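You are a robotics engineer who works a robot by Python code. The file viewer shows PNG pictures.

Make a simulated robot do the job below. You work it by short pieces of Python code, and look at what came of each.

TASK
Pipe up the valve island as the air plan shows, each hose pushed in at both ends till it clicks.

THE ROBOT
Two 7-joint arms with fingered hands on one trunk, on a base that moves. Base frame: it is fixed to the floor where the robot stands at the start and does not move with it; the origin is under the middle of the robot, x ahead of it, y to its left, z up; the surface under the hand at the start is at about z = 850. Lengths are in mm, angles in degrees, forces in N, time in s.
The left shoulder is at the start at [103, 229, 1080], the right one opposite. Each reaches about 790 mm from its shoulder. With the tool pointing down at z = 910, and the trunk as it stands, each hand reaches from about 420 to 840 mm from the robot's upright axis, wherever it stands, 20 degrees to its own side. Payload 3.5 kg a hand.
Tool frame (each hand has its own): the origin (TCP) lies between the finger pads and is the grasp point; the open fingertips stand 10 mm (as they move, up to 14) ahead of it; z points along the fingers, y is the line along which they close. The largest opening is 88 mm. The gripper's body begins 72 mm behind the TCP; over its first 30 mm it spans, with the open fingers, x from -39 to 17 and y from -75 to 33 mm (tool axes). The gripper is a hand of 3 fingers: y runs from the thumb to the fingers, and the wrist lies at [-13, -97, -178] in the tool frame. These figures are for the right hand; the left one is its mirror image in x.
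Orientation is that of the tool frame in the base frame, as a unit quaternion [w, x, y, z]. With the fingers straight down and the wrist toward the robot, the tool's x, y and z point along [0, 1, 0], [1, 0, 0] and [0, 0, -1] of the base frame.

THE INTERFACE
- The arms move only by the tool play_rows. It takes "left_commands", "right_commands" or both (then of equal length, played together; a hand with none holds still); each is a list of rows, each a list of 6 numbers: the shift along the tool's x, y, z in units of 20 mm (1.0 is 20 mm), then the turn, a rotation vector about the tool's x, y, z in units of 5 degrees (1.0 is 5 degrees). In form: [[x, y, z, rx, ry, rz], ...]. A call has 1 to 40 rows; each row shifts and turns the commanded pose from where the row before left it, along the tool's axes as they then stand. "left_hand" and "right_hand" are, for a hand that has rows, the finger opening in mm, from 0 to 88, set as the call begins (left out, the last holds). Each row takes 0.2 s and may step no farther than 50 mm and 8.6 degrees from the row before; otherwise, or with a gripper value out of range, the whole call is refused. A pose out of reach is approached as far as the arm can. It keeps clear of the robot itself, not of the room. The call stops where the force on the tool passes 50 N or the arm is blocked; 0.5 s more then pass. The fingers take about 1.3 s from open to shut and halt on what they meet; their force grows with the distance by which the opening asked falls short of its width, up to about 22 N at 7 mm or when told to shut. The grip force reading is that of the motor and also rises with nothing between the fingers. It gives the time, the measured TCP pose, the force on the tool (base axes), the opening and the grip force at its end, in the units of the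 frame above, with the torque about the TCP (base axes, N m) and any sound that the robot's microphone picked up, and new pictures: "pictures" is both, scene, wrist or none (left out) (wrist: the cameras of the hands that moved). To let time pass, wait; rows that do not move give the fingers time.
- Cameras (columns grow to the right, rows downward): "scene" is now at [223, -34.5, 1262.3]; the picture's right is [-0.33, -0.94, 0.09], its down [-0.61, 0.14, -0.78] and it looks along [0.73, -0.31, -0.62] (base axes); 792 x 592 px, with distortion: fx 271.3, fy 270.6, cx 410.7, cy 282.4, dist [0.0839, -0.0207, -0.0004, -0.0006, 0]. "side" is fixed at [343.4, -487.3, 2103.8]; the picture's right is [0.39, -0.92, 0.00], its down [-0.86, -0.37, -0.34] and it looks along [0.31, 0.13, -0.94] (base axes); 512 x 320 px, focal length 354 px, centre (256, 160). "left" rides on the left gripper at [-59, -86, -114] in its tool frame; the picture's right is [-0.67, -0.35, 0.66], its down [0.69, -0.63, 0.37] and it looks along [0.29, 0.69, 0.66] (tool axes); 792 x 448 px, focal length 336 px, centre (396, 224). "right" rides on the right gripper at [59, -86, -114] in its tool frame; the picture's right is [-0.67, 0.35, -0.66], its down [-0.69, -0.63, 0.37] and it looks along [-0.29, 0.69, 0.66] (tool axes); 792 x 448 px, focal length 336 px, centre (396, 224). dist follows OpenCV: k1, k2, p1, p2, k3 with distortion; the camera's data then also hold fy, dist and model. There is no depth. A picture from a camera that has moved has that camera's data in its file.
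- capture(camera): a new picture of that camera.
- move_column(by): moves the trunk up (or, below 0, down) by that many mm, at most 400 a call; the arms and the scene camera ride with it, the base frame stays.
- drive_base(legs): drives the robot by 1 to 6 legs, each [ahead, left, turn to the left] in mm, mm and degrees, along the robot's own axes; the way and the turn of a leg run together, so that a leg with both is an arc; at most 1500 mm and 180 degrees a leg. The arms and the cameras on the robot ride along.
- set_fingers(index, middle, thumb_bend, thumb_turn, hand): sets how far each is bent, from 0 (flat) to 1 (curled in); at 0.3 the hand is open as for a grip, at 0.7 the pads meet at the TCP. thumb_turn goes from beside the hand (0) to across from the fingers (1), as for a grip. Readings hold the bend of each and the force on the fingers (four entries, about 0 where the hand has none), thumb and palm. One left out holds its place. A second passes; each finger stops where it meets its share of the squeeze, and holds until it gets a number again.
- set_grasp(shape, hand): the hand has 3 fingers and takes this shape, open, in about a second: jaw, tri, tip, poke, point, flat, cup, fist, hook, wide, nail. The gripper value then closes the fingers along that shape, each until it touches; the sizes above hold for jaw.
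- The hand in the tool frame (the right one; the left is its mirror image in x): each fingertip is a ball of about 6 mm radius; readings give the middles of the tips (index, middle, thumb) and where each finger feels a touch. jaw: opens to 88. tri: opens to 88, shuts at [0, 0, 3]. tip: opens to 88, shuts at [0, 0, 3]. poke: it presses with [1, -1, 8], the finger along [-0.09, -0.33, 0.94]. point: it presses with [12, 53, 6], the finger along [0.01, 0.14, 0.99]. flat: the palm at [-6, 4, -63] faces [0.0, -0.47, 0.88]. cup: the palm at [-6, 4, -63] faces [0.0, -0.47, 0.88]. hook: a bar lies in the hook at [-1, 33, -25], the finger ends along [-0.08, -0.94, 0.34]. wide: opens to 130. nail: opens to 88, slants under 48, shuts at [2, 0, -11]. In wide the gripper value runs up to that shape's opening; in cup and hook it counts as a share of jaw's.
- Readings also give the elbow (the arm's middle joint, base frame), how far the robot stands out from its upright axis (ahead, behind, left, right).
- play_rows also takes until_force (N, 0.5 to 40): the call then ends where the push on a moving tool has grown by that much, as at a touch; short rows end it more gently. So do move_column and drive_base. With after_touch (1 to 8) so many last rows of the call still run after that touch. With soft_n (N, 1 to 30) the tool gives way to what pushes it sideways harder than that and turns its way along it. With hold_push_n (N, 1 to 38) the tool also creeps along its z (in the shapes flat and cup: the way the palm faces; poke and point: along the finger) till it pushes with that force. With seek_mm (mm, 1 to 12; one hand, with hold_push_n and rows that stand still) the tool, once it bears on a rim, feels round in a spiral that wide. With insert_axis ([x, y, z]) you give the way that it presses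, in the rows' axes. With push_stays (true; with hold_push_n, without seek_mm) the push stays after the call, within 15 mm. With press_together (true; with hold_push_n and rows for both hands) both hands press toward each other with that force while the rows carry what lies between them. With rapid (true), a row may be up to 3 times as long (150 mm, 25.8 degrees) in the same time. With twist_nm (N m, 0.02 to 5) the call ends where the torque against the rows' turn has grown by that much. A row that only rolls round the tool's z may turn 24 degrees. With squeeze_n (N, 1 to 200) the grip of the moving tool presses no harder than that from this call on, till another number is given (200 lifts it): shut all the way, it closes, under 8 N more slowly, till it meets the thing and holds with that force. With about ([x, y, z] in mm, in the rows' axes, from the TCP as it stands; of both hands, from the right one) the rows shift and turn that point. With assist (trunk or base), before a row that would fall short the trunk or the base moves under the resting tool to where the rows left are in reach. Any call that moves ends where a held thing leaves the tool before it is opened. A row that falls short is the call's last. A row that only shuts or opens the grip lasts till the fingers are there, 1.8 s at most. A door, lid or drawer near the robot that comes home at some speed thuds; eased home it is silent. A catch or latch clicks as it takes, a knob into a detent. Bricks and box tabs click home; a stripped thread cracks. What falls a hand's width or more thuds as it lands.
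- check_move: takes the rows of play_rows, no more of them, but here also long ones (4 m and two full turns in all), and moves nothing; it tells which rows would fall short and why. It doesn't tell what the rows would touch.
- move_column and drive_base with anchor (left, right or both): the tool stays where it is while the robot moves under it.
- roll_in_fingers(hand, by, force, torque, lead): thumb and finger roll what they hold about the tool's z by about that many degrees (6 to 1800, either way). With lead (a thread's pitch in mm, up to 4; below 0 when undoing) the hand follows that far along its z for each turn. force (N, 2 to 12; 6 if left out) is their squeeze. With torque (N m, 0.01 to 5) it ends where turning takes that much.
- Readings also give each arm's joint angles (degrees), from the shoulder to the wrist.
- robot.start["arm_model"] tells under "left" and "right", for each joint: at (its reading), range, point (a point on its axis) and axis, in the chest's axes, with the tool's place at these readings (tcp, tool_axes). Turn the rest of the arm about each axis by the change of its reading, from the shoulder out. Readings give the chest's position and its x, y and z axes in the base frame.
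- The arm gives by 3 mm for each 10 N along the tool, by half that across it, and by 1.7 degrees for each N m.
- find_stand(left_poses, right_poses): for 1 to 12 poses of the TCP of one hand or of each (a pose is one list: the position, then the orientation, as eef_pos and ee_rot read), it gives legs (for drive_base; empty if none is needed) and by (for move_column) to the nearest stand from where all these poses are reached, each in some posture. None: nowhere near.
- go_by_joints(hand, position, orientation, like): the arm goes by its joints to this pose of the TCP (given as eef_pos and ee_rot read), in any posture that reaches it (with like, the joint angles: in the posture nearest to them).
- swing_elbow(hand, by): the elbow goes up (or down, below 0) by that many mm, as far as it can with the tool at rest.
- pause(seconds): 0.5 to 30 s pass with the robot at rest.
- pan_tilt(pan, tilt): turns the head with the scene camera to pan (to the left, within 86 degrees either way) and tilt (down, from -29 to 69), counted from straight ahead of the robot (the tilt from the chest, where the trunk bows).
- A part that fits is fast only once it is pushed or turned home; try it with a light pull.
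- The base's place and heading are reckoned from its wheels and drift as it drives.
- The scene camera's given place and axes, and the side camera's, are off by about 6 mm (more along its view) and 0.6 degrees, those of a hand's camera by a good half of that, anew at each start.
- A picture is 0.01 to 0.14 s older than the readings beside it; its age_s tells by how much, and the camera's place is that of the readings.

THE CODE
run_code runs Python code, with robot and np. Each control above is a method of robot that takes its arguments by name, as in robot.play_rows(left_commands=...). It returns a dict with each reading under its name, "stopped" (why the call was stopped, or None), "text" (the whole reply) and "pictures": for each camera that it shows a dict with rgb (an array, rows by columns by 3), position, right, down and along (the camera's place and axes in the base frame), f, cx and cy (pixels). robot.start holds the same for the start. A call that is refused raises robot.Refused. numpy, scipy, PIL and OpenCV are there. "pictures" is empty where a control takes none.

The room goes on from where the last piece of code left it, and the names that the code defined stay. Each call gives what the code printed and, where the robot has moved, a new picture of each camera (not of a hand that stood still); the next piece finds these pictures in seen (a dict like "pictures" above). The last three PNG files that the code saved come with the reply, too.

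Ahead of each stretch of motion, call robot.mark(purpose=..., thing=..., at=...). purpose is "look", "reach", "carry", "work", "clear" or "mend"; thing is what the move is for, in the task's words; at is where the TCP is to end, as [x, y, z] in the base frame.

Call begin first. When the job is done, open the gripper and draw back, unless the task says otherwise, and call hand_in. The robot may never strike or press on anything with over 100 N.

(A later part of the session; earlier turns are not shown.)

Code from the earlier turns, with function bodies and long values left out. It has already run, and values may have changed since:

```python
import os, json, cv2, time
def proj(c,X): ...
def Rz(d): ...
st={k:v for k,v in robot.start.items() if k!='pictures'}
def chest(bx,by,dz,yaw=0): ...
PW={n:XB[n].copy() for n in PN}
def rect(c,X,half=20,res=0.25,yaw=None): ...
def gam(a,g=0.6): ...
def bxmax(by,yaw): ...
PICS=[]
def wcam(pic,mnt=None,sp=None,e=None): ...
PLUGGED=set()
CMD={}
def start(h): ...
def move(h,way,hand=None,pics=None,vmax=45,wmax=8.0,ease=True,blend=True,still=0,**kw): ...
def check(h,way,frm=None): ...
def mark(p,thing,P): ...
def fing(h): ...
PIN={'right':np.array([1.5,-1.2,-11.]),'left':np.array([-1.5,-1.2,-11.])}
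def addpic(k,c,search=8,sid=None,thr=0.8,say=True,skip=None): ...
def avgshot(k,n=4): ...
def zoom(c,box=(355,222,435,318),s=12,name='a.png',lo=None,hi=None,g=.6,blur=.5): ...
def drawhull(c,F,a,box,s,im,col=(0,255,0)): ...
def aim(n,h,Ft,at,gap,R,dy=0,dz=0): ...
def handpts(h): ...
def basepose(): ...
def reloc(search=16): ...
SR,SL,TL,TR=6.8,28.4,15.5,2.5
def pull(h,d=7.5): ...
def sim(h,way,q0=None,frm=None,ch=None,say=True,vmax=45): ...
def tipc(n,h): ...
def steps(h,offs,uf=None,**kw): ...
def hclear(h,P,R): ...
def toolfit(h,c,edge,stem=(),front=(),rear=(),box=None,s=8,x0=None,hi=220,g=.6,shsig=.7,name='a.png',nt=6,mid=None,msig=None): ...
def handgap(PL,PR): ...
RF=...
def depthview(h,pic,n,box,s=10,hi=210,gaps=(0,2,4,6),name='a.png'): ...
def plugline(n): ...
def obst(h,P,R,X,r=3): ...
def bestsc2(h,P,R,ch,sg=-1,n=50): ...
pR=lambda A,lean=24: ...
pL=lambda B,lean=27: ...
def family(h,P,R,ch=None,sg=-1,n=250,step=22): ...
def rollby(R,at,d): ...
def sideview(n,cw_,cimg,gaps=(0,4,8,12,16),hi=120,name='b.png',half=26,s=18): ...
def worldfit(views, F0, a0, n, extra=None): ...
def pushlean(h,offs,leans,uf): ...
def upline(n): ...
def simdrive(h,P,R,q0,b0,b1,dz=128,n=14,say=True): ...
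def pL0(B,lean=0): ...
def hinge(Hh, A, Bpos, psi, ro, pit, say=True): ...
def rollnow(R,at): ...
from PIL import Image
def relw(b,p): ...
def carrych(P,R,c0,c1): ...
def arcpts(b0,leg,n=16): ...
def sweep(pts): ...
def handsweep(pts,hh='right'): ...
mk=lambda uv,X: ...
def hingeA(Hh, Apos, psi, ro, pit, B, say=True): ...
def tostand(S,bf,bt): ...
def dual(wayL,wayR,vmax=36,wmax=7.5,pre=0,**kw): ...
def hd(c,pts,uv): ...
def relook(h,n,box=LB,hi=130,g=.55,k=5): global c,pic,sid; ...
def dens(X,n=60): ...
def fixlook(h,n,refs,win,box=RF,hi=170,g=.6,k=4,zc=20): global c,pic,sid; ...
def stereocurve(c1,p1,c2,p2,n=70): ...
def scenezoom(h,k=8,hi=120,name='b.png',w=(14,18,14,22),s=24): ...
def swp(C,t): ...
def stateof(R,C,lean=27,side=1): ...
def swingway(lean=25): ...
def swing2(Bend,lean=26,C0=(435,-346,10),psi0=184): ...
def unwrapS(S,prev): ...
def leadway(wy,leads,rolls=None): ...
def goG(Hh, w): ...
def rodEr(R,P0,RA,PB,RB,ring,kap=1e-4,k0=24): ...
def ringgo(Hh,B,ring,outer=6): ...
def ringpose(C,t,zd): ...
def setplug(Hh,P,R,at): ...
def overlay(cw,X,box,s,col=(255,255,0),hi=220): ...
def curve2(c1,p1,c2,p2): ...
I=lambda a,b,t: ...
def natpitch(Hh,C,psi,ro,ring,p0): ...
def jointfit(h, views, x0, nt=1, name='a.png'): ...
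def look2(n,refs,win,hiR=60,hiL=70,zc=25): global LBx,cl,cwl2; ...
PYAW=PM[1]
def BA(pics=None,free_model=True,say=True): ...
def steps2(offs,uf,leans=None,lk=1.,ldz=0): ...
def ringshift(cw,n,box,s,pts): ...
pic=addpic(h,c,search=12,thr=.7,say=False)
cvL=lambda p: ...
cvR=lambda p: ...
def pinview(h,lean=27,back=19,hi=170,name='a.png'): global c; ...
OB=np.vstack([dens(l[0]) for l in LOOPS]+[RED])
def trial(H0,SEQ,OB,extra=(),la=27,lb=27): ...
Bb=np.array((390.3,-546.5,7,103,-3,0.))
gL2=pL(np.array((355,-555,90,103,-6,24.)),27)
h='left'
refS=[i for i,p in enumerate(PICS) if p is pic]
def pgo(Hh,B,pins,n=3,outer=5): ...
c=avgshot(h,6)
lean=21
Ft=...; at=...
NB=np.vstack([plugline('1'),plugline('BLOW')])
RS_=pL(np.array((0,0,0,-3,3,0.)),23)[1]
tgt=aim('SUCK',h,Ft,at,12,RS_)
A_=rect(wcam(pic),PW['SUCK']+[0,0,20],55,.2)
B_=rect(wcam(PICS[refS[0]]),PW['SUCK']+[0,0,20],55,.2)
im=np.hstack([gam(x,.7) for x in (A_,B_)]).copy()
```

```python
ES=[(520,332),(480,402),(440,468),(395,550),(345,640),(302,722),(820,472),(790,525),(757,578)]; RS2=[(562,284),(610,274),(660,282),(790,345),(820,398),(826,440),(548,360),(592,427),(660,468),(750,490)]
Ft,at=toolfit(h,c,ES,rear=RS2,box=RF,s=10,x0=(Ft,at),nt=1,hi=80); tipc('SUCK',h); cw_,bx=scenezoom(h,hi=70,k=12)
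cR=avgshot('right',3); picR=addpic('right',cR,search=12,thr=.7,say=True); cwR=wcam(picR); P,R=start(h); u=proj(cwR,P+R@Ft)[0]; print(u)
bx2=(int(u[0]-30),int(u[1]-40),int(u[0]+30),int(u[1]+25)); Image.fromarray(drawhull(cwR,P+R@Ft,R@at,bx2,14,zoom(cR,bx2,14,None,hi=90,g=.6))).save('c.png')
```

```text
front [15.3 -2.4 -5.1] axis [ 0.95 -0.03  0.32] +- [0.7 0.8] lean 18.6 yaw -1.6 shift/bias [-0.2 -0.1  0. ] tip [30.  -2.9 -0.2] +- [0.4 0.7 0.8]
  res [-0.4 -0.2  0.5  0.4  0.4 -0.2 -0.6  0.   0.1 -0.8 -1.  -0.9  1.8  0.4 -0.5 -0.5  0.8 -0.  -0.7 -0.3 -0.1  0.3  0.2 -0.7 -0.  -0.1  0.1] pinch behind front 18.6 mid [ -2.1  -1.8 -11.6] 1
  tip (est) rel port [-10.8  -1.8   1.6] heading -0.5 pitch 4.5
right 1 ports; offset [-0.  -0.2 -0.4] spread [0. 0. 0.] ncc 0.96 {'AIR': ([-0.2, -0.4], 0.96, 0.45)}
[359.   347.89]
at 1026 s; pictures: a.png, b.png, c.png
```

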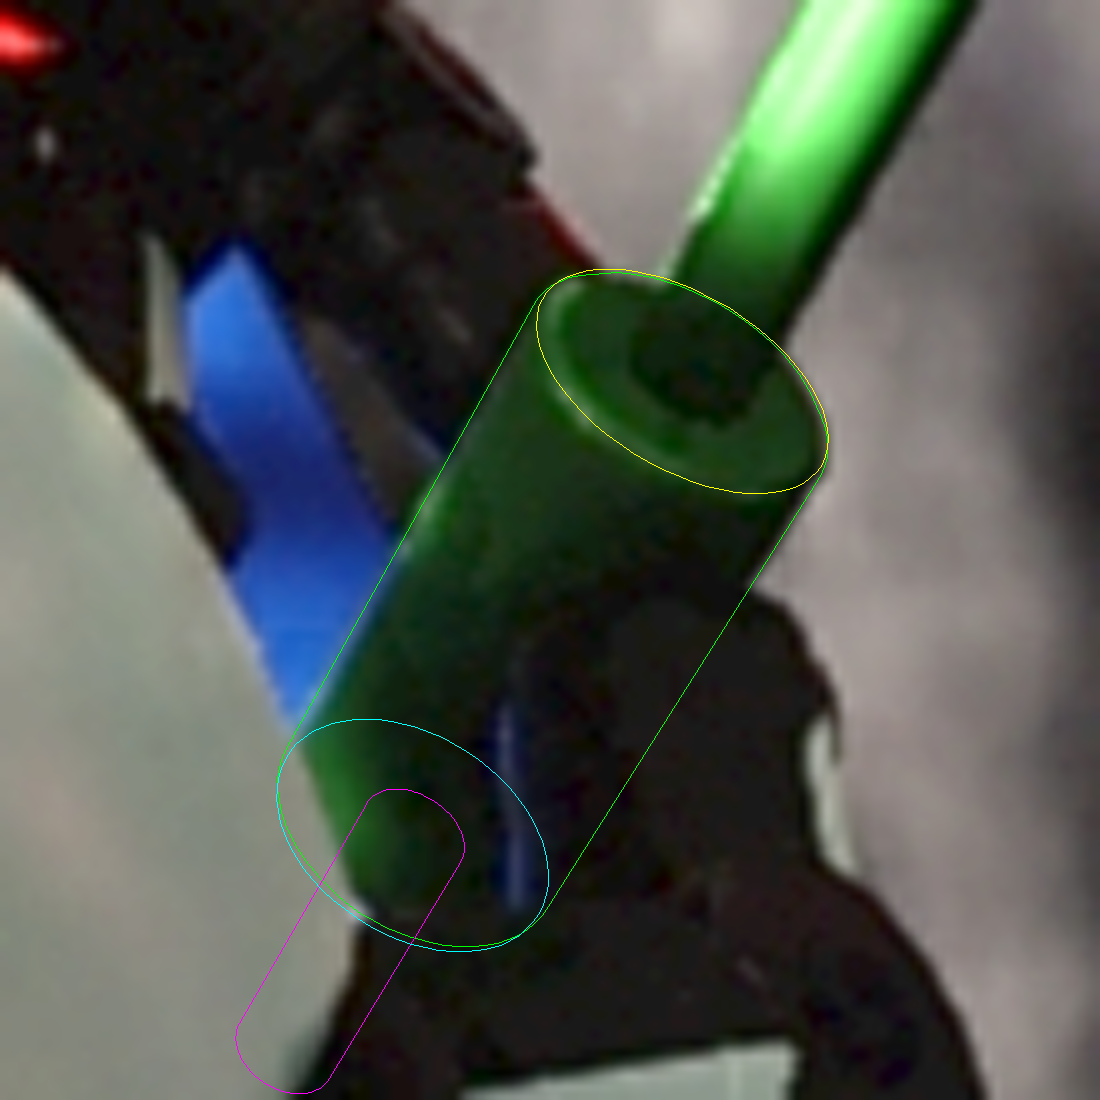

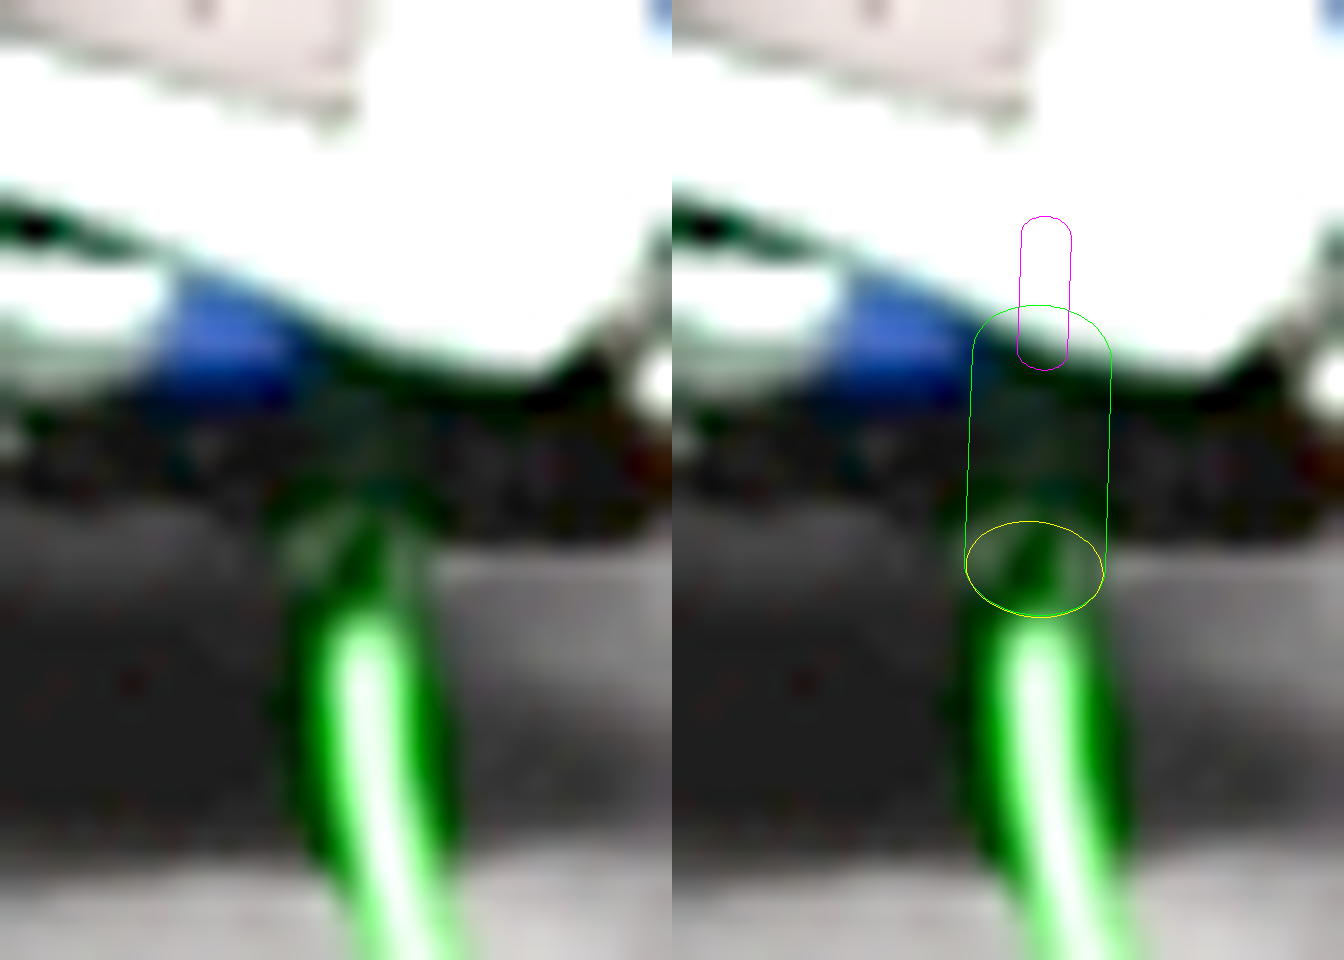

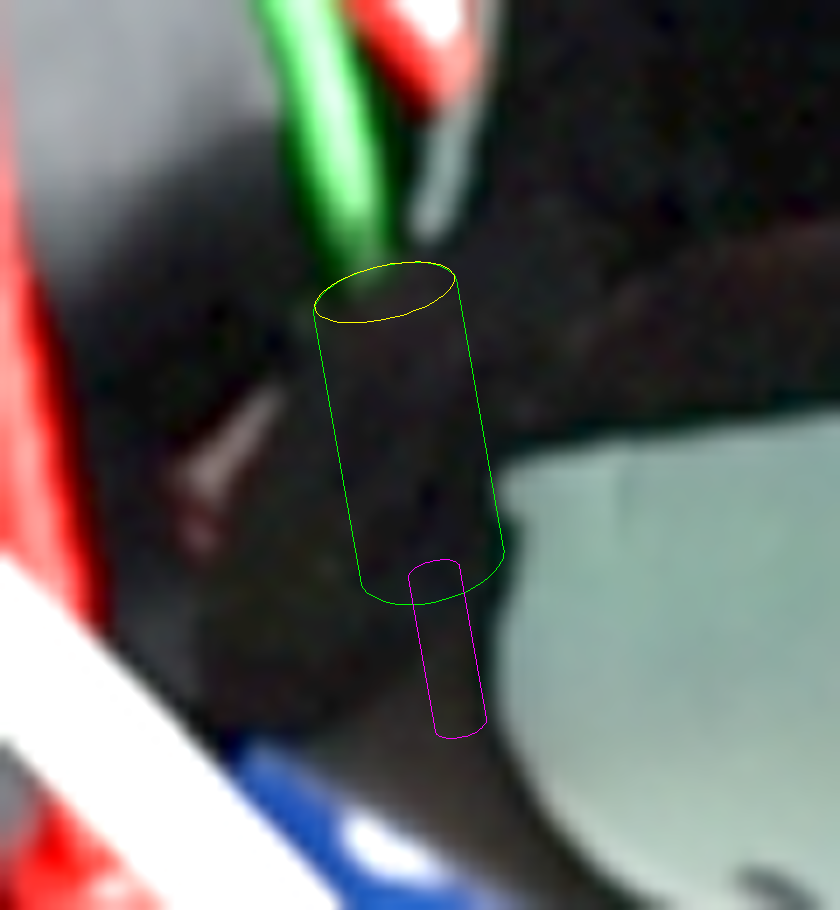

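```python
r=steps(h,[(3,1.2,-1.0),(6,1.5,-1.3),(6.5,1.5,-1.3)])
fixlook(h,'SUCK',refS,(-22,22,14,58),hi=80,k=6,zc=30)
```

```text
left t=1027.5 P=[796.2 -35.  891.1] F=[ 0.6  0.1 -0.6] M=[ 0.   -0.01 -0.01] w=8.5 g=9.7 q=[ 62  17 -24  55  84 -81 -53] el=[ 481.  177. 1035.] err=[-2.4 -0.2  0. ] 0.1deg
   left_touch : [[-2.6, 5.3, -10.8], None, [-2.4, -7.5, -11.0]]
   left joints allow a turn about the tool's z of : [30.0, -110.0]
  tips [[-2.8, 8.6, -10.7], [6.5, -1.7, -49.1], [-1.6, -11.3, -11.6]] ff [9.3, 0.0, 0.1, 0.0, 9.2, 0.0] touch [[-2.6, 5.3, -10.8], None, [-2.4, -7.5, -11.0]]
[[1.2, -1.2, 0.98]]
{'SUCK': [0.0, -0.0]}
cam [798.4 -34.8 890.9] read [796.4 -35.  891.1] used [798.  -34.8 891. ]
  tip (est) rel port [-4.9 -0.5  0.2] heading -0.6 pitch 4.6
at 1028 s; pictures: scene, left, side, a.png
```

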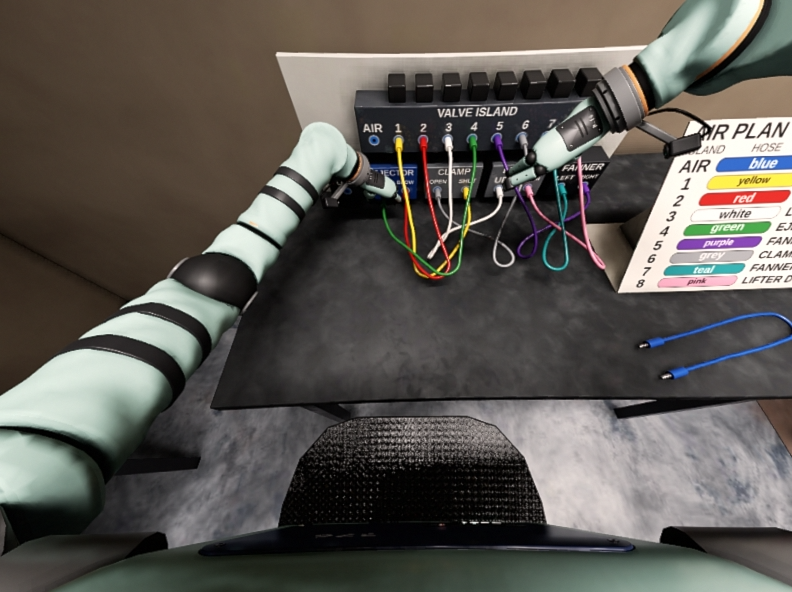

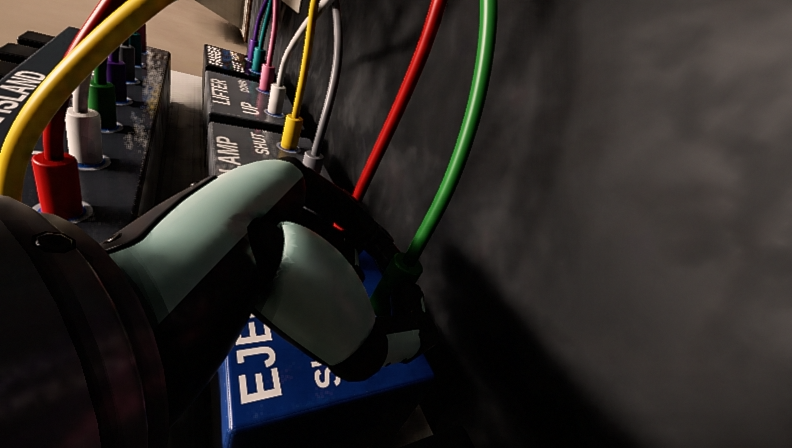

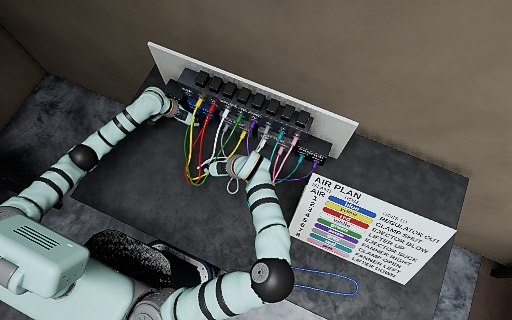

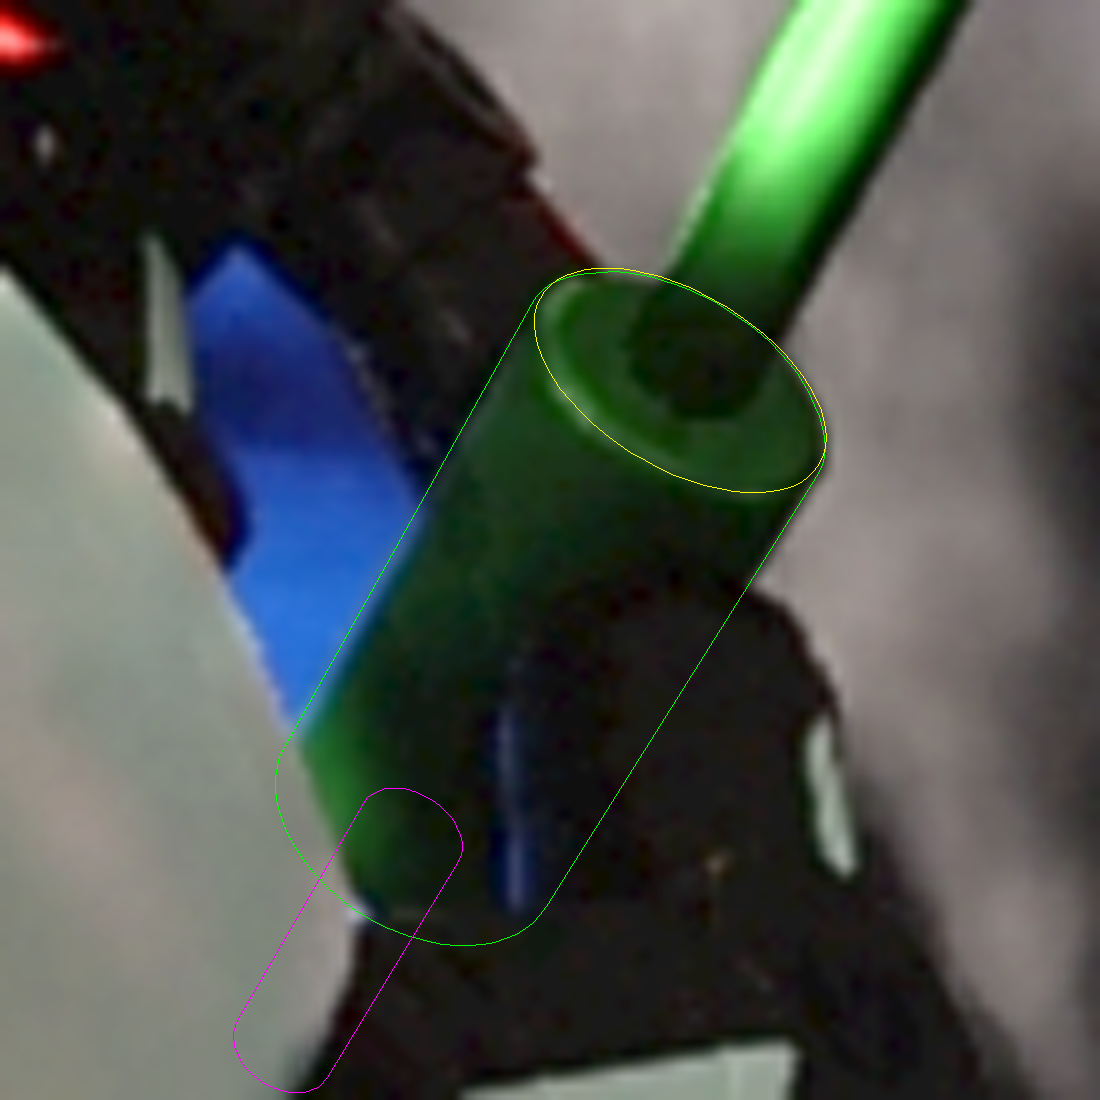

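```python
mark('work','green hose plug into SUCK',aim('SUCK',h,Ft,at,-TL,RS_)[0])
r=steps(h,[(2.5,0,.1),(5,0,.2),(7,0,.3),(9,0,.4),(10.5,0,.5)],uf=5); print(r['stopped']); tipc('SUCK',h)
fixlook(h,'SUCK',refS,(-22,22,14,58),hi=80,k=6,zc=30)
```

```text
left t=1029.0 P=[806.8 -35.5 892. ] F=[-1.9  1.5  0.3] M=[-0.04 -0.02  0.07] w=7.9 g=20.0 q=[ 65  16 -23  50  84 -80 -56] el=[ 485.  168. 1046.] err=[-1.8 -0.5  0.5] 0.1deg
   left_touch : [[-4.7, 5.1, -11.4], None, [-2.0, -7.6, -10.9]]
   left joints allow a turn about the tool's z of : [20.0, -110.0]
  tips [[-3.8, 8.1, -11.2], [6.5, -1.7, -49.1], [-2.5, -12.4, -12.3]] ff [11.8, 0.0, 0.0, 0.0, 13.3, 0.0] touch [[-4.7, 5.1, -11.4], None, [-2.0, -7.6, -10.9]]
None
  tip (est) rel port [ 5.6 -0.5  0.7] heading -0.6 pitch 4.6
[[0.0, -1.2, 0.98]]
{'SUCK': [0.0, -0.0]}
cam [808.9 -35.  892.1] read [806.8 -35.6 892. ] used [808.4 -35.1 891.9]
  tip (est) rel port [ 5.5 -0.5  1.2] heading -0.6 pitch 4.5
at 1029 s; pictures: scene, left, side, a.png
```

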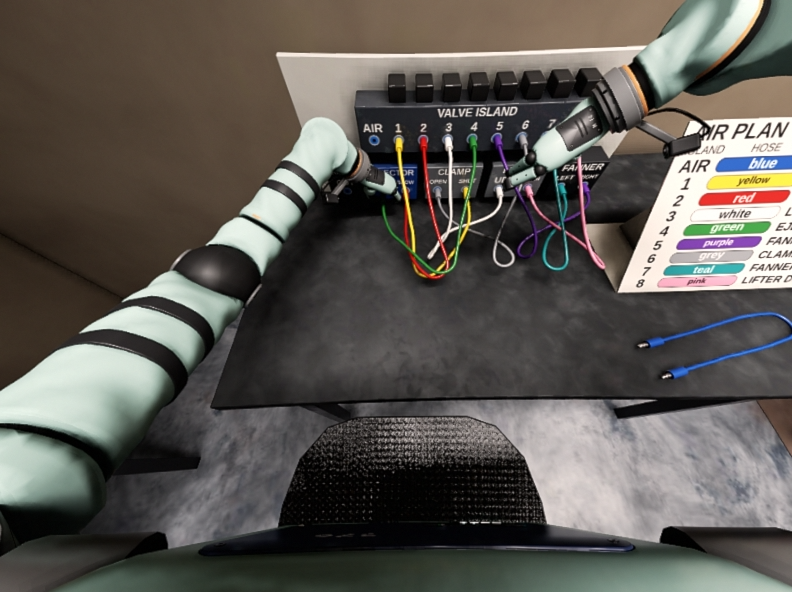

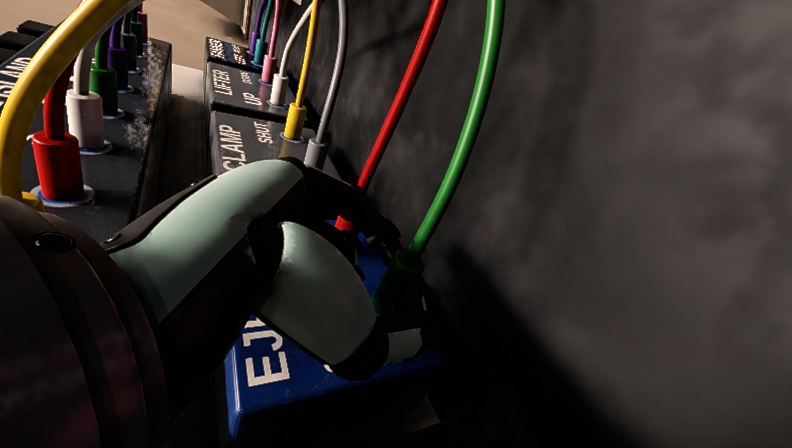

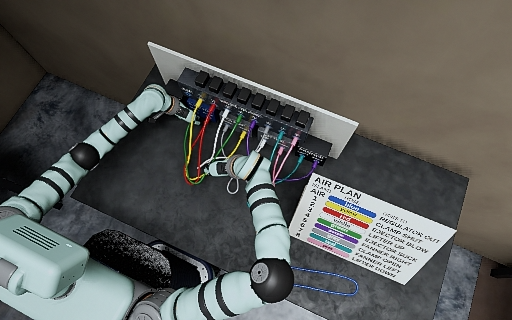

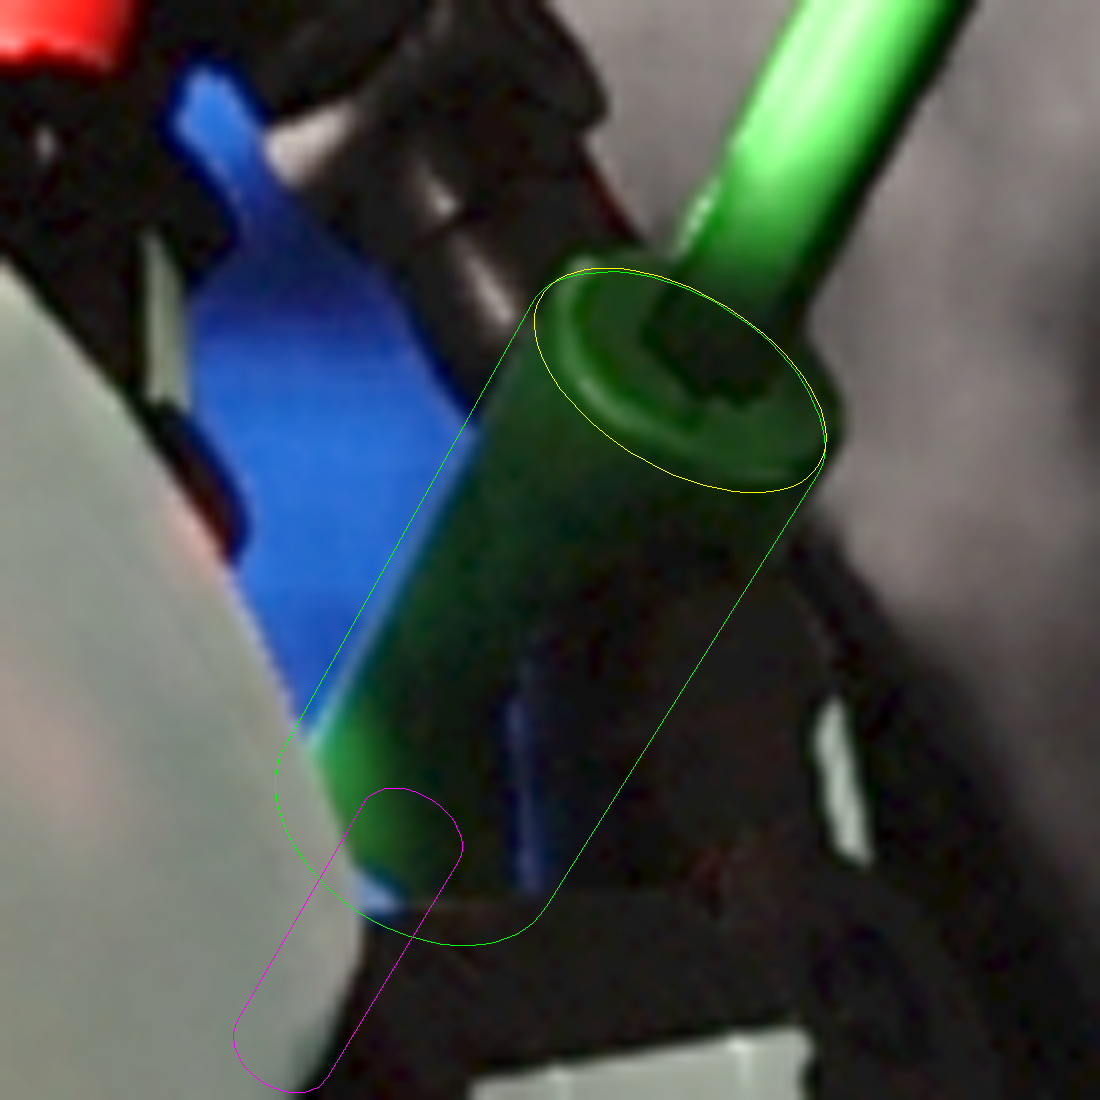

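```python
r=pushlean(h,[(2.5,.2,.3),(5,.4,.6),(8,.5,.9),(11,.5,1.1),(14,.5,1.2),(17,.5,1.2),(19.5,.5,1.2)],[1,2,3,4,4.5,5,5],18); print(r['stopped']); tipc('SUCK',h)
fixlook(h,'SUCK',refS,(-22,22,14,58),hi=80,k=4,zc=30); depthview(h,pic,'SUCK',RF,hi=70)
```

```text
left t=1031.0 P=[822.2 -35.3 893.7] F=[-18.8  -0.9  -2. ] M=[ 0.03 -0.09 -0.05] w=8.8 g=22.0 q=[ 66  16 -23  47  82 -74 -63] el=[ 486.  163. 1048.] err=[-6.5 -0.3  0. ] 0.7deg
   left_touch : [[-2.1, 5.6, -9.6], None, [-4.8, -7.6, -11.5]]
   left joints allow a turn about the tool's z of : [10.0, -100.0]
   heard : snap
  tips [[-3.8, 8.1, -11.2], [6.5, -1.7, -49.1], [-5.0, -11.8, -12.0]] ff [22.6, 0.0, 0.1, 0.0, 23.0, 0.1] touch [[-2.1, 5.6, -9.6], None, [-4.8, -7.6, -11.5]]
None
  tip (est) rel port [24.7 -0.2  5.3] heading -0.9 pitch 9.5
[[0.0, 0.4, 0.98]]
{'SUCK': [-0.0, 0.0]}
cam [822.5 -34.8 894.8] read [822.2 -35.2 893.7] used [824.  -34.9 894.3]
  tip (est) rel port [19.9 -0.4  6. ] heading -1.3 pitch 9.6
at 1031 s; pictures: scene, left, side, a.png
```

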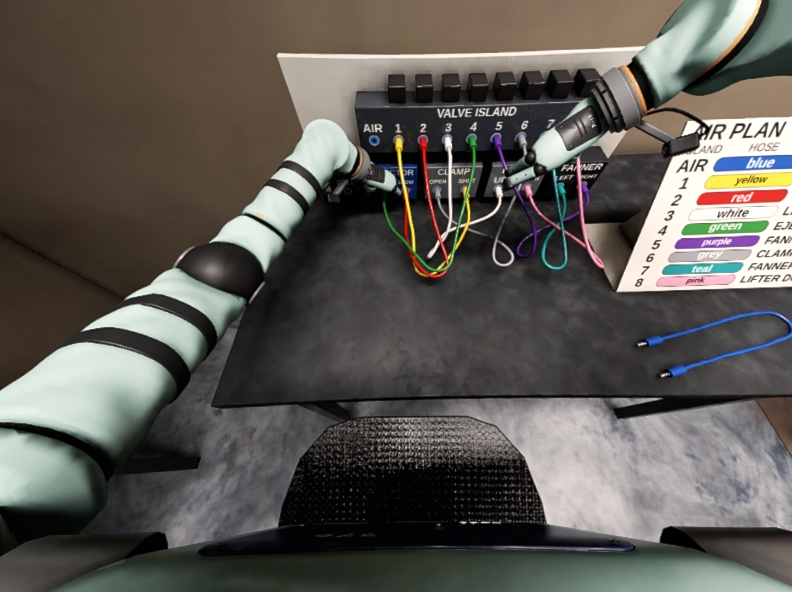

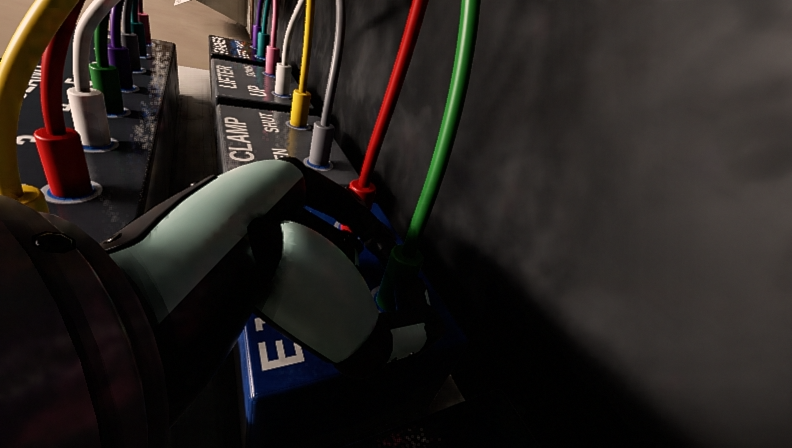

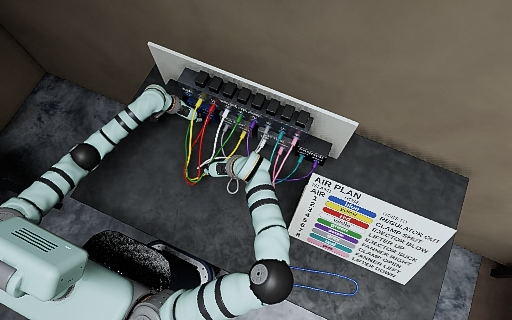

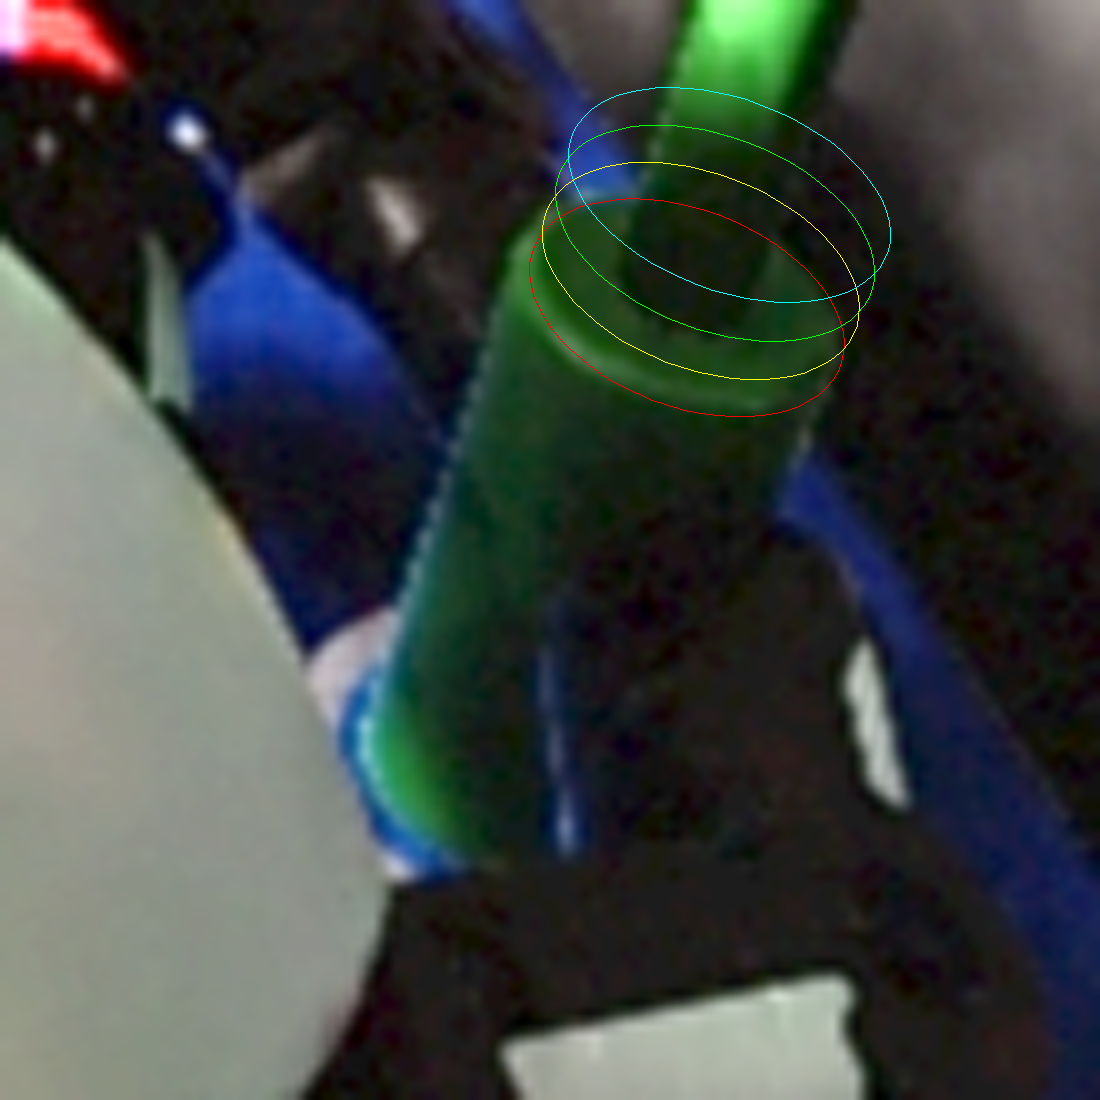

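```python
mark('work','green hose plug in SUCK, light pull',start(h)[0]-[15,0,0])
r=pull(h,15); fixlook(h,'SUCK',refS,(-22,22,14,58),hi=80,k=4,zc=30); depthview(h,pic,'SUCK',RF,hi=70)
```

```text
left t=1032.2 P=[816.2 -33.5 892.6] F=[11.2  1.6  0.3] M=[-0.01  0.14  0.05] w=6.8 g=22.1 q=[ 63  17 -23  54  81 -76 -58] el=[ 479.  175. 1037.] err=[ 7.2  1.1 -1.7] 0.3deg
   left_touch : [[-1.8, 5.0, -9.9], None, [-1.0, -7.5, -9.9]]
   left joints allow a turn about the tool's z of : [30.0, -90.0]
  tips [[-2.8, 8.9, -10.1], [6.5, -1.7, -49.1], [-2.1, -12.7, -12.1]] ff [17.6, 0.0, 0.1, 0.1, 19.1, 0.0] touch [[-1.8, 5.0, -9.9], None, [-1.0, -7.5, -9.9]]
[[1.2, -0.4, 0.96]]
{'SUCK': [-0.0, -0.0]}
cam [818.4 -34.6 892.8] read [816.9 -34.  892.6] used [815.8 -34.5 893.1]
  tip (est) rel port [11.7  0.5  4.8] heading 0.0 pitch 9.5
at 1032 s; pictures: scene, left, side, a.png
```

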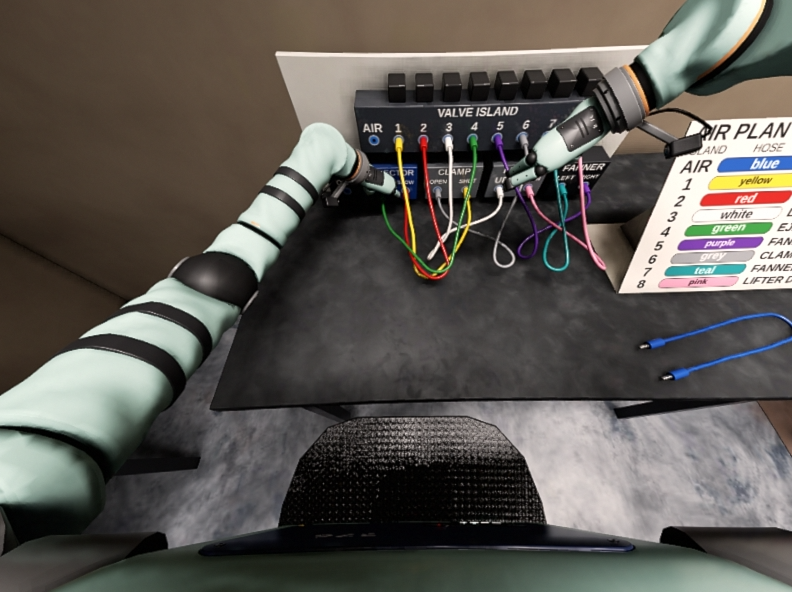

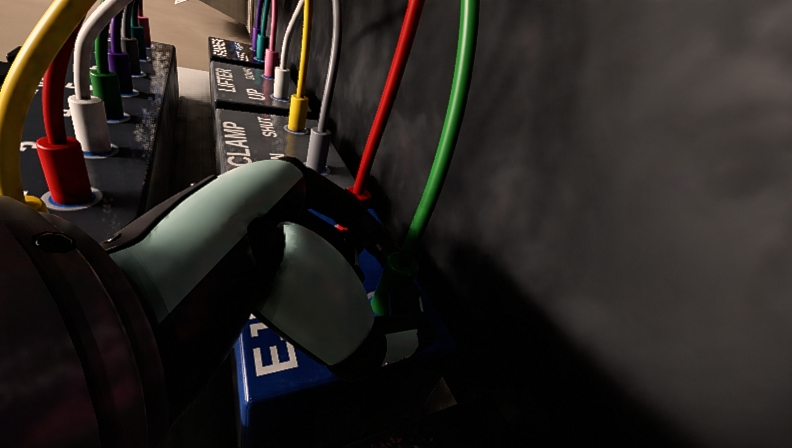

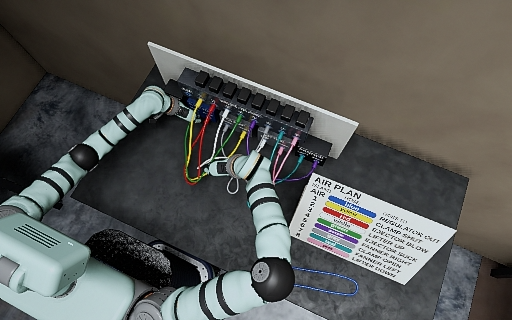

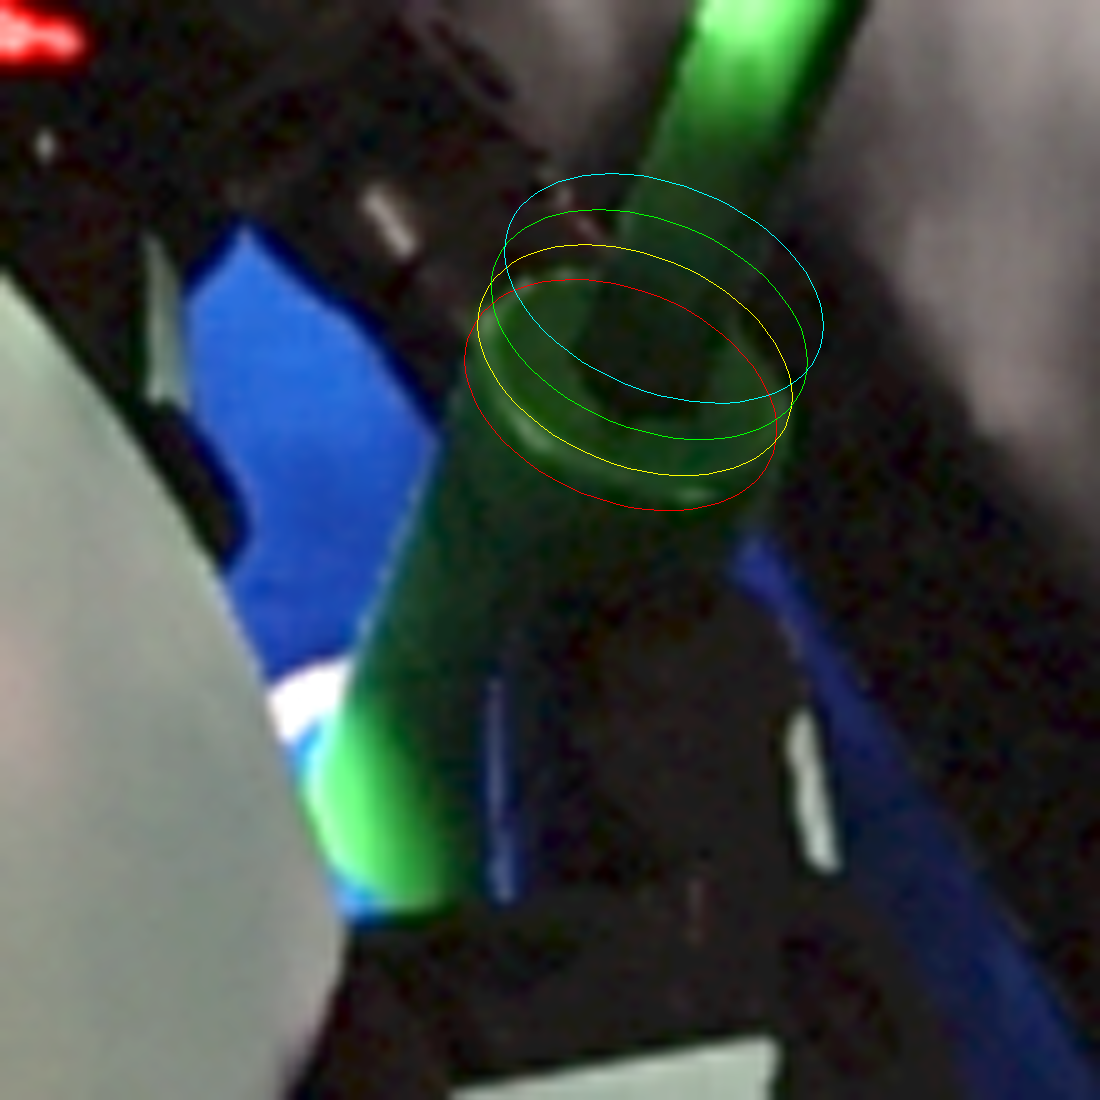

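```python
PLUGGED.add('SUCK')
Ab=np.array((444.7,-536.5,7,103,-6,0.)); gR=pR(Ab,26); gL=pL(Bb,27); res=[]
for yaw in (25,35,45,55):
  for d_ in (470,520,570):
    for off in (-120,-40,40,120):
        p=np.array([417,-541,0])-Rz(yaw)@[d_,off,0]
        if p[0]>bxmax(p[1],yaw): continue
        ch=chest(p[0],p[1],110,yaw); s=(bestsc2('right',*gR,ch,1,24),bestsc2('left',*gL,ch,-1,24),bestsc2('left',*gL2,ch,-1,24)); res.append((min(s),int(p[0]),int(p[1]),yaw,d_,off,s,int(bxmax(p[1],yaw))))
for x in sorted(res,reverse=True)[:14]: print(x)
```

```text
(27, -35, -823, 45, 520, -120, (41, 30, 27), 115)
(26, -8, -939, 55, 570, -120, (26, 30, 35), 114)
(24, 7, -775, 25, 470, 40, (32, 28, 24), 120)
(23, 114, -903, 55, 470, -40, (32, 36, 23), 115)
(23, 77, -936, 45, 520, 40, (28, 38, 23), 113)
(22, 57, -984, 55, 570, -40, (22, 47, 31), 114)
(22, -31, -806, 35, 520, -40, (28, 39, 22), 114)
(21, 56, -845, 45, 470, -40, (43, 21, 25), 115)
(20, 21, -880, 45, 520, -40, (38, 43, 20), 114)
(19, 9, -777, 35, 470, -40, (34, 36, 19), 115)
(18, 54, -843, 35, 470, 40, (18, 31, 23), 114)
(18, 49, -857, 55, 470, -120, (52, 28, 18), 116)
(17, -36, -712, 35, 470, -120, (54, 22, 17), 116)
(16, 112, -901, 45, 470, 40, (43, 27, 16), 114)
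at 1032 s; pictures: none, as the robot has not moved
```

```python
b0=np.array(basepose()); bP=np.array((-8,-790,32.)); print(b0.round(1))
f_=lambda s: tostand(s,bP,b0)
P,R=start('left')
preL=np.array((390.3,-546.5,165,103,-3,0.)); waitR=np.array((500,-560,215,103,-6,0.))
wL1=[(P-26*R[:,2]+[2,0,0],R),pL(np.array((745,-15,150,8,-3,0.)),27),pL(f_(preL),27)]
wR1=[pR(f_(waitR),26)]
print(f_(preL).round(),f_(waitR).round(),'gap',handgap(wL1[-1],wR1[-1]),[handgap(w,I(start('right'),wR1[0],t)) for w,t in zip(wL1,(0,.5,1))],obst('right',*wR1[0],OB),[obst('left',*w,OB) for w in wL1])
print('L'); qL,_=sim('left',wL1); print('R'); qR_,_=sim('right',wR1)
chP=chest(*bP[:2],110,bP[2])
SB=[((444.7,-536.5,7,103,-6,0),(352,-556,90,103,-6,24)),((441,-531,22,98,-3,0),(338,-560,185,101,-12,45)),((432,-515,70,85,0,0),(332,-545,295,92,-16,62)),((455,-520,140,60,3,0),(358,-500,375,72,-16,67)),(tuple(tostand((560,-62,190,-3,3,0),(0,0,0),bP).round()),tuple(tostand((520,35,425,10,-16,67),(0,0,0),bP).round()))]
print('L pick'); qL2,_=sim('left',[pL(Bb+[0,0,70,0,0,0],27),pL(Bb,27)]+[pL(np.array(b,float),27) for a,b in SB],q0=qL,frm=pL(preL,27),ch=chP)
print('R pick'); qR2,_=sim('right',[pR(Ab+[0,0,70,0,0,0],26)]+[pR(np.array(a,float),26) for a,b in SB],q0=qR_,frm=pR(waitR,26),ch=chP)
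for bI in ((148,20,-1),(148,50,-1),(148,80,-1)):
    ch=chest(bI[0],bI[1],110,bI[2]); a0,b0_=tostand(SB[-1][0],bP,bI),tostand(SB[-1][1],bP,bI)
    q,o=sim('right',[pR(np.array(s,float),l) for s,l in (((772,-24,177,2,3,0),24),((818,-25,177,2,3,0),27))],q0=qR2,frm=pR(a0,26),ch=ch,say=False)
    q2,o2=sim('left',[pL(np.array(s,float),25) for s in ((722,72,422,10,-16,67),(725,75,300,5,-16,69),(738,70,195,3,-14,58),(752,62,110,2,-12,38),(775,55,54,0,-5,0),(820,54,52,0,-5,3))],q0=qL2,frm=pL(b0_,27),ch=ch,say=False)
    print(bI,a0[:2].round(),[int(x[0]) for x in o],q.round(),[int(x[0]) for x in o2],q2.round())
```

```text
[149.6 -91.2  -0.5]
[ 616. -100.  165.   71.   -3.    0.] [ 702. -170.  215.   71.   -6.    0.] gap 34.0 [np.float64(259.0), np.float64(169.0), np.float64(34.0)] 68.0 [np.float64(30.0), np.float64(22.0), np.float64(72.0)]
L
0 q [ 65  23 -34  59  88 -73 -53] minscore 39 lim 39 arm 127 hand 29 body 229
1 q [ 65  42 -43  89  89 -68 -22] minscore 51 lim 51 arm 150 hand 51 body 251
2 q [  48   -9  -31  107   38 -151   66] minscore 13 lim 13 arm 60 hand 95 body 96
R
0 q [103  39 -91  54 -67 107   7] minscore 32 lim 32 arm 140 hand 77 body 241
L pick
0 q [  46    4  -45  105   38 -136   74] minscore 19 lim 19 arm 160 hand 88 body 91
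1 q [  55   15  -65   99   45 -124   91] minscore 33 lim 33 arm 127 hand 18 body 145
2 q [  39   -2  -54  106   17 -146   64] minscore 18 lim 18 arm 136 hand 44 body 62
3 q [  42   -4  -57  113   -4 -144   37] minscore 19 lim 19 arm 166 hand 113 body 52
4 q [  47   -1  -52  127  -15 -125   -1] minscore 17 lim 17 arm 183 hand 176 body 68
5 q [ 45  -7 -25 136   1 -94 -45] minscore 8 lim 8 arm 199 hand 254 body 75
6 q [ 56  -1   0 125  51 -86 -63] minscore 9 lim 9 arm 191 hand 307 body 77
R pick
0 q [ 91  34 -90  64 -66  84  19] minscore 40 lim 40 arm 102 hand 54 body 244
1 q [ 84  28 -91  56 -67  81  14] minscore 36 lim 36 arm 72 hand 19 body 238
2 q [ 84  30 -90  58 -65  80  20] minscore 38 lim 38 arm 76 hand 31 body 240
3 q [ 89  35 -90  68 -56  67  39] minscore 44 lim 44 arm 88 hand 53 body 245
4 q [ 87  46 -78  84 -70  54  79] minscore 54 lim 54 arm 113 hand 93 body 254
5 q [  73   49  -51   97 -117   65  126] minscore 46 lim 46 arm 137 hand 121 body 274
(148, 20, -1) [707. -52.] [49, 32] [ 93.  35. -78.  53. -72.  53.  89.] [23, 28, 32, 40, 47, 29] [ 80.  30. -76.  49. 130. -41. -73.]
(148, 50, -1) [707. -22.] [51, 34] [ 92.  38. -78.  55. -71.  54.  86.] [24, 30, 33, 42, 44, 25] [ 84.  26. -83.  46. 136. -37. -75.]
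(148, 80, -1) [707.   8.] [52, 35] [ 91.  42. -78.  56. -69.  56.  83.] [25, 32, 35, 44, 41, 20] [ 86.  21. -87.  41. 140. -36. -76.]
at 1032 s; pictures: none, as the robot has not moved
```

```python
cwS=reloc(25); b0=np.array(basepose()); CMD.clear()
SB=[((444.7,-536.5,7,103,-6,0),(354,-553,90,103,-6,24)),((443,-528,22,98,-3,0),(345,-550,185,101,-12,45)),((445,-505,70,85,0,0),(350,-525,295,92,-16,62)),((485,-505,140,60,3,0),(392,-480,375,72,-16,67)),(tuple(tostand((595,-62,190,-3,3,0),(0,0,0),bP).round()),tuple(tostand((555,35,425,10,-16,67),(0,0,0),bP).round()))]
print('L pick'); qL2,_=sim('left',[pL(Bb+[0,0,70,0,0,0],27),pL(Bb,27)]+[pL(np.array(b,float),27) for a,b in SB],q0=qL,frm=pL(preL,27),ch=chP)
print('R pick'); qR2,_=sim('right',[pR(Ab+[0,0,70,0,0,0],26)]+[pR(np.array(a,float),26) for a,b in SB],q0=qR_,frm=pR(waitR,26),ch=chP)
P,R=start('left'); preL=np.array((395,-540,150,103,-3,0.)); waitR=np.array((505,-555,215,103,-6,0.))
wL1=[(P-26*R[:,2]+[1,0,0],R),pL(np.array((735,-5,145,12,-3,0.)),27),pL(f_(preL),27)]; wR1=[pR(f_(waitR),26)]
print(f_(preL).round(),f_(waitR).round(),'gap',handgap(wL1[-1],wR1[-1]),obst('right',*wR1[0],OB),[obst('left',*I(wL1[1],wL1[2],t),OB) for t in (0,.25,.5,.75,1)]); sim('left',wL1); sim('right',wR1)
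print(check('left',wL1),check('right',wR1))
```

```text
scene 1 ports; offset [0.  0.4 0. ] spread [0. 0. 0.] ncc 0.96 {'AIR': ([0.4, 0.0], 0.96, 1.0)}
rms 0.29 panel [ 827.05   -1.04 1027.82  902.8 ] +- [0. 0. 0. 0.] pitch -49.97 stand [15.32  1.15 -1.61] +- [0.33 0.96 0.09]
base [148.  -72.9  -2. ]
L pick
0 q [  46    4  -45  105   38 -136   74] minscore 19 lim 19 arm 160 hand 88 body 91
1 q [  55   15  -65   99   45 -124   91] minscore 33 lim 33 arm 127 hand 18 body 145
2 q [  40   -1  -54  106   17 -146   64] minscore 18 lim 18 arm 136 hand 44 body 65
3 q [  43   -3  -56  113   -3 -142   37] minscore 20 lim 20 arm 165 hand 112 body 57
4 q [  48    2  -48  125  -12 -121   -1] minscore 19 lim 19 arm 181 hand 172 body 93
5 q [ 48  -3 -22 129   3 -88 -43] minscore 15 lim 15 arm 198 hand 246 body 105
6 q [ 58   7  -3 117  51 -75 -62] minscore 16 lim 16 arm 195 hand 296 body 115
R pick
0 q [ 91  34 -90  64 -66  84  19] minscore 40 lim 40 arm 102 hand 54 body 244
1 q [ 84  28 -91  56 -67  81  14] minscore 36 lim 36 arm 72 hand 19 body 238
2 q [ 85  29 -90  56 -65  81  19] minscore 36 lim 36 arm 75 hand 29 body 238
3 q [ 89  32 -90  62 -56  71  35] minscore 39 lim 39 arm 84 hand 46 body 241
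4 q [ 94  43 -89  73 -53  54  66] minscore 46 lim 46 arm 101 hand 76 body 248
5 q [ 98  53 -88  87 -81  38 123] minscore 49 lim 49 arm 124 hand 95 body 261
[622. -91. 150.  69.  -3.   0.] [ 705. -165.  215.   69.   -6.    0.] gap 40.0 67.0 [np.float64(31.0), np.float64(21.0), np.float64(30.0), np.float64(48.0), np.float64(59.0)]
0 q [ 65  23 -34  60  87 -73 -52] minscore 40 lim 40 arm 127 hand 28 body 229
1 q [ 56  34 -29  94  80 -81 -14] minscore 50 lim 50 arm 135 hand 54 body 251
2 q [  48   -6  -32  106   37 -146   66] minscore 17 lim 17 arm 57 hand 103 body 100
0 q [103  37 -91  50 -68 109   5] minscore 30 lim 30 arm 140 hand 78 body 238
('every row is in reach', 11) ('every row is in reach', 6)
at 1032 s; pictures: scene, side
```

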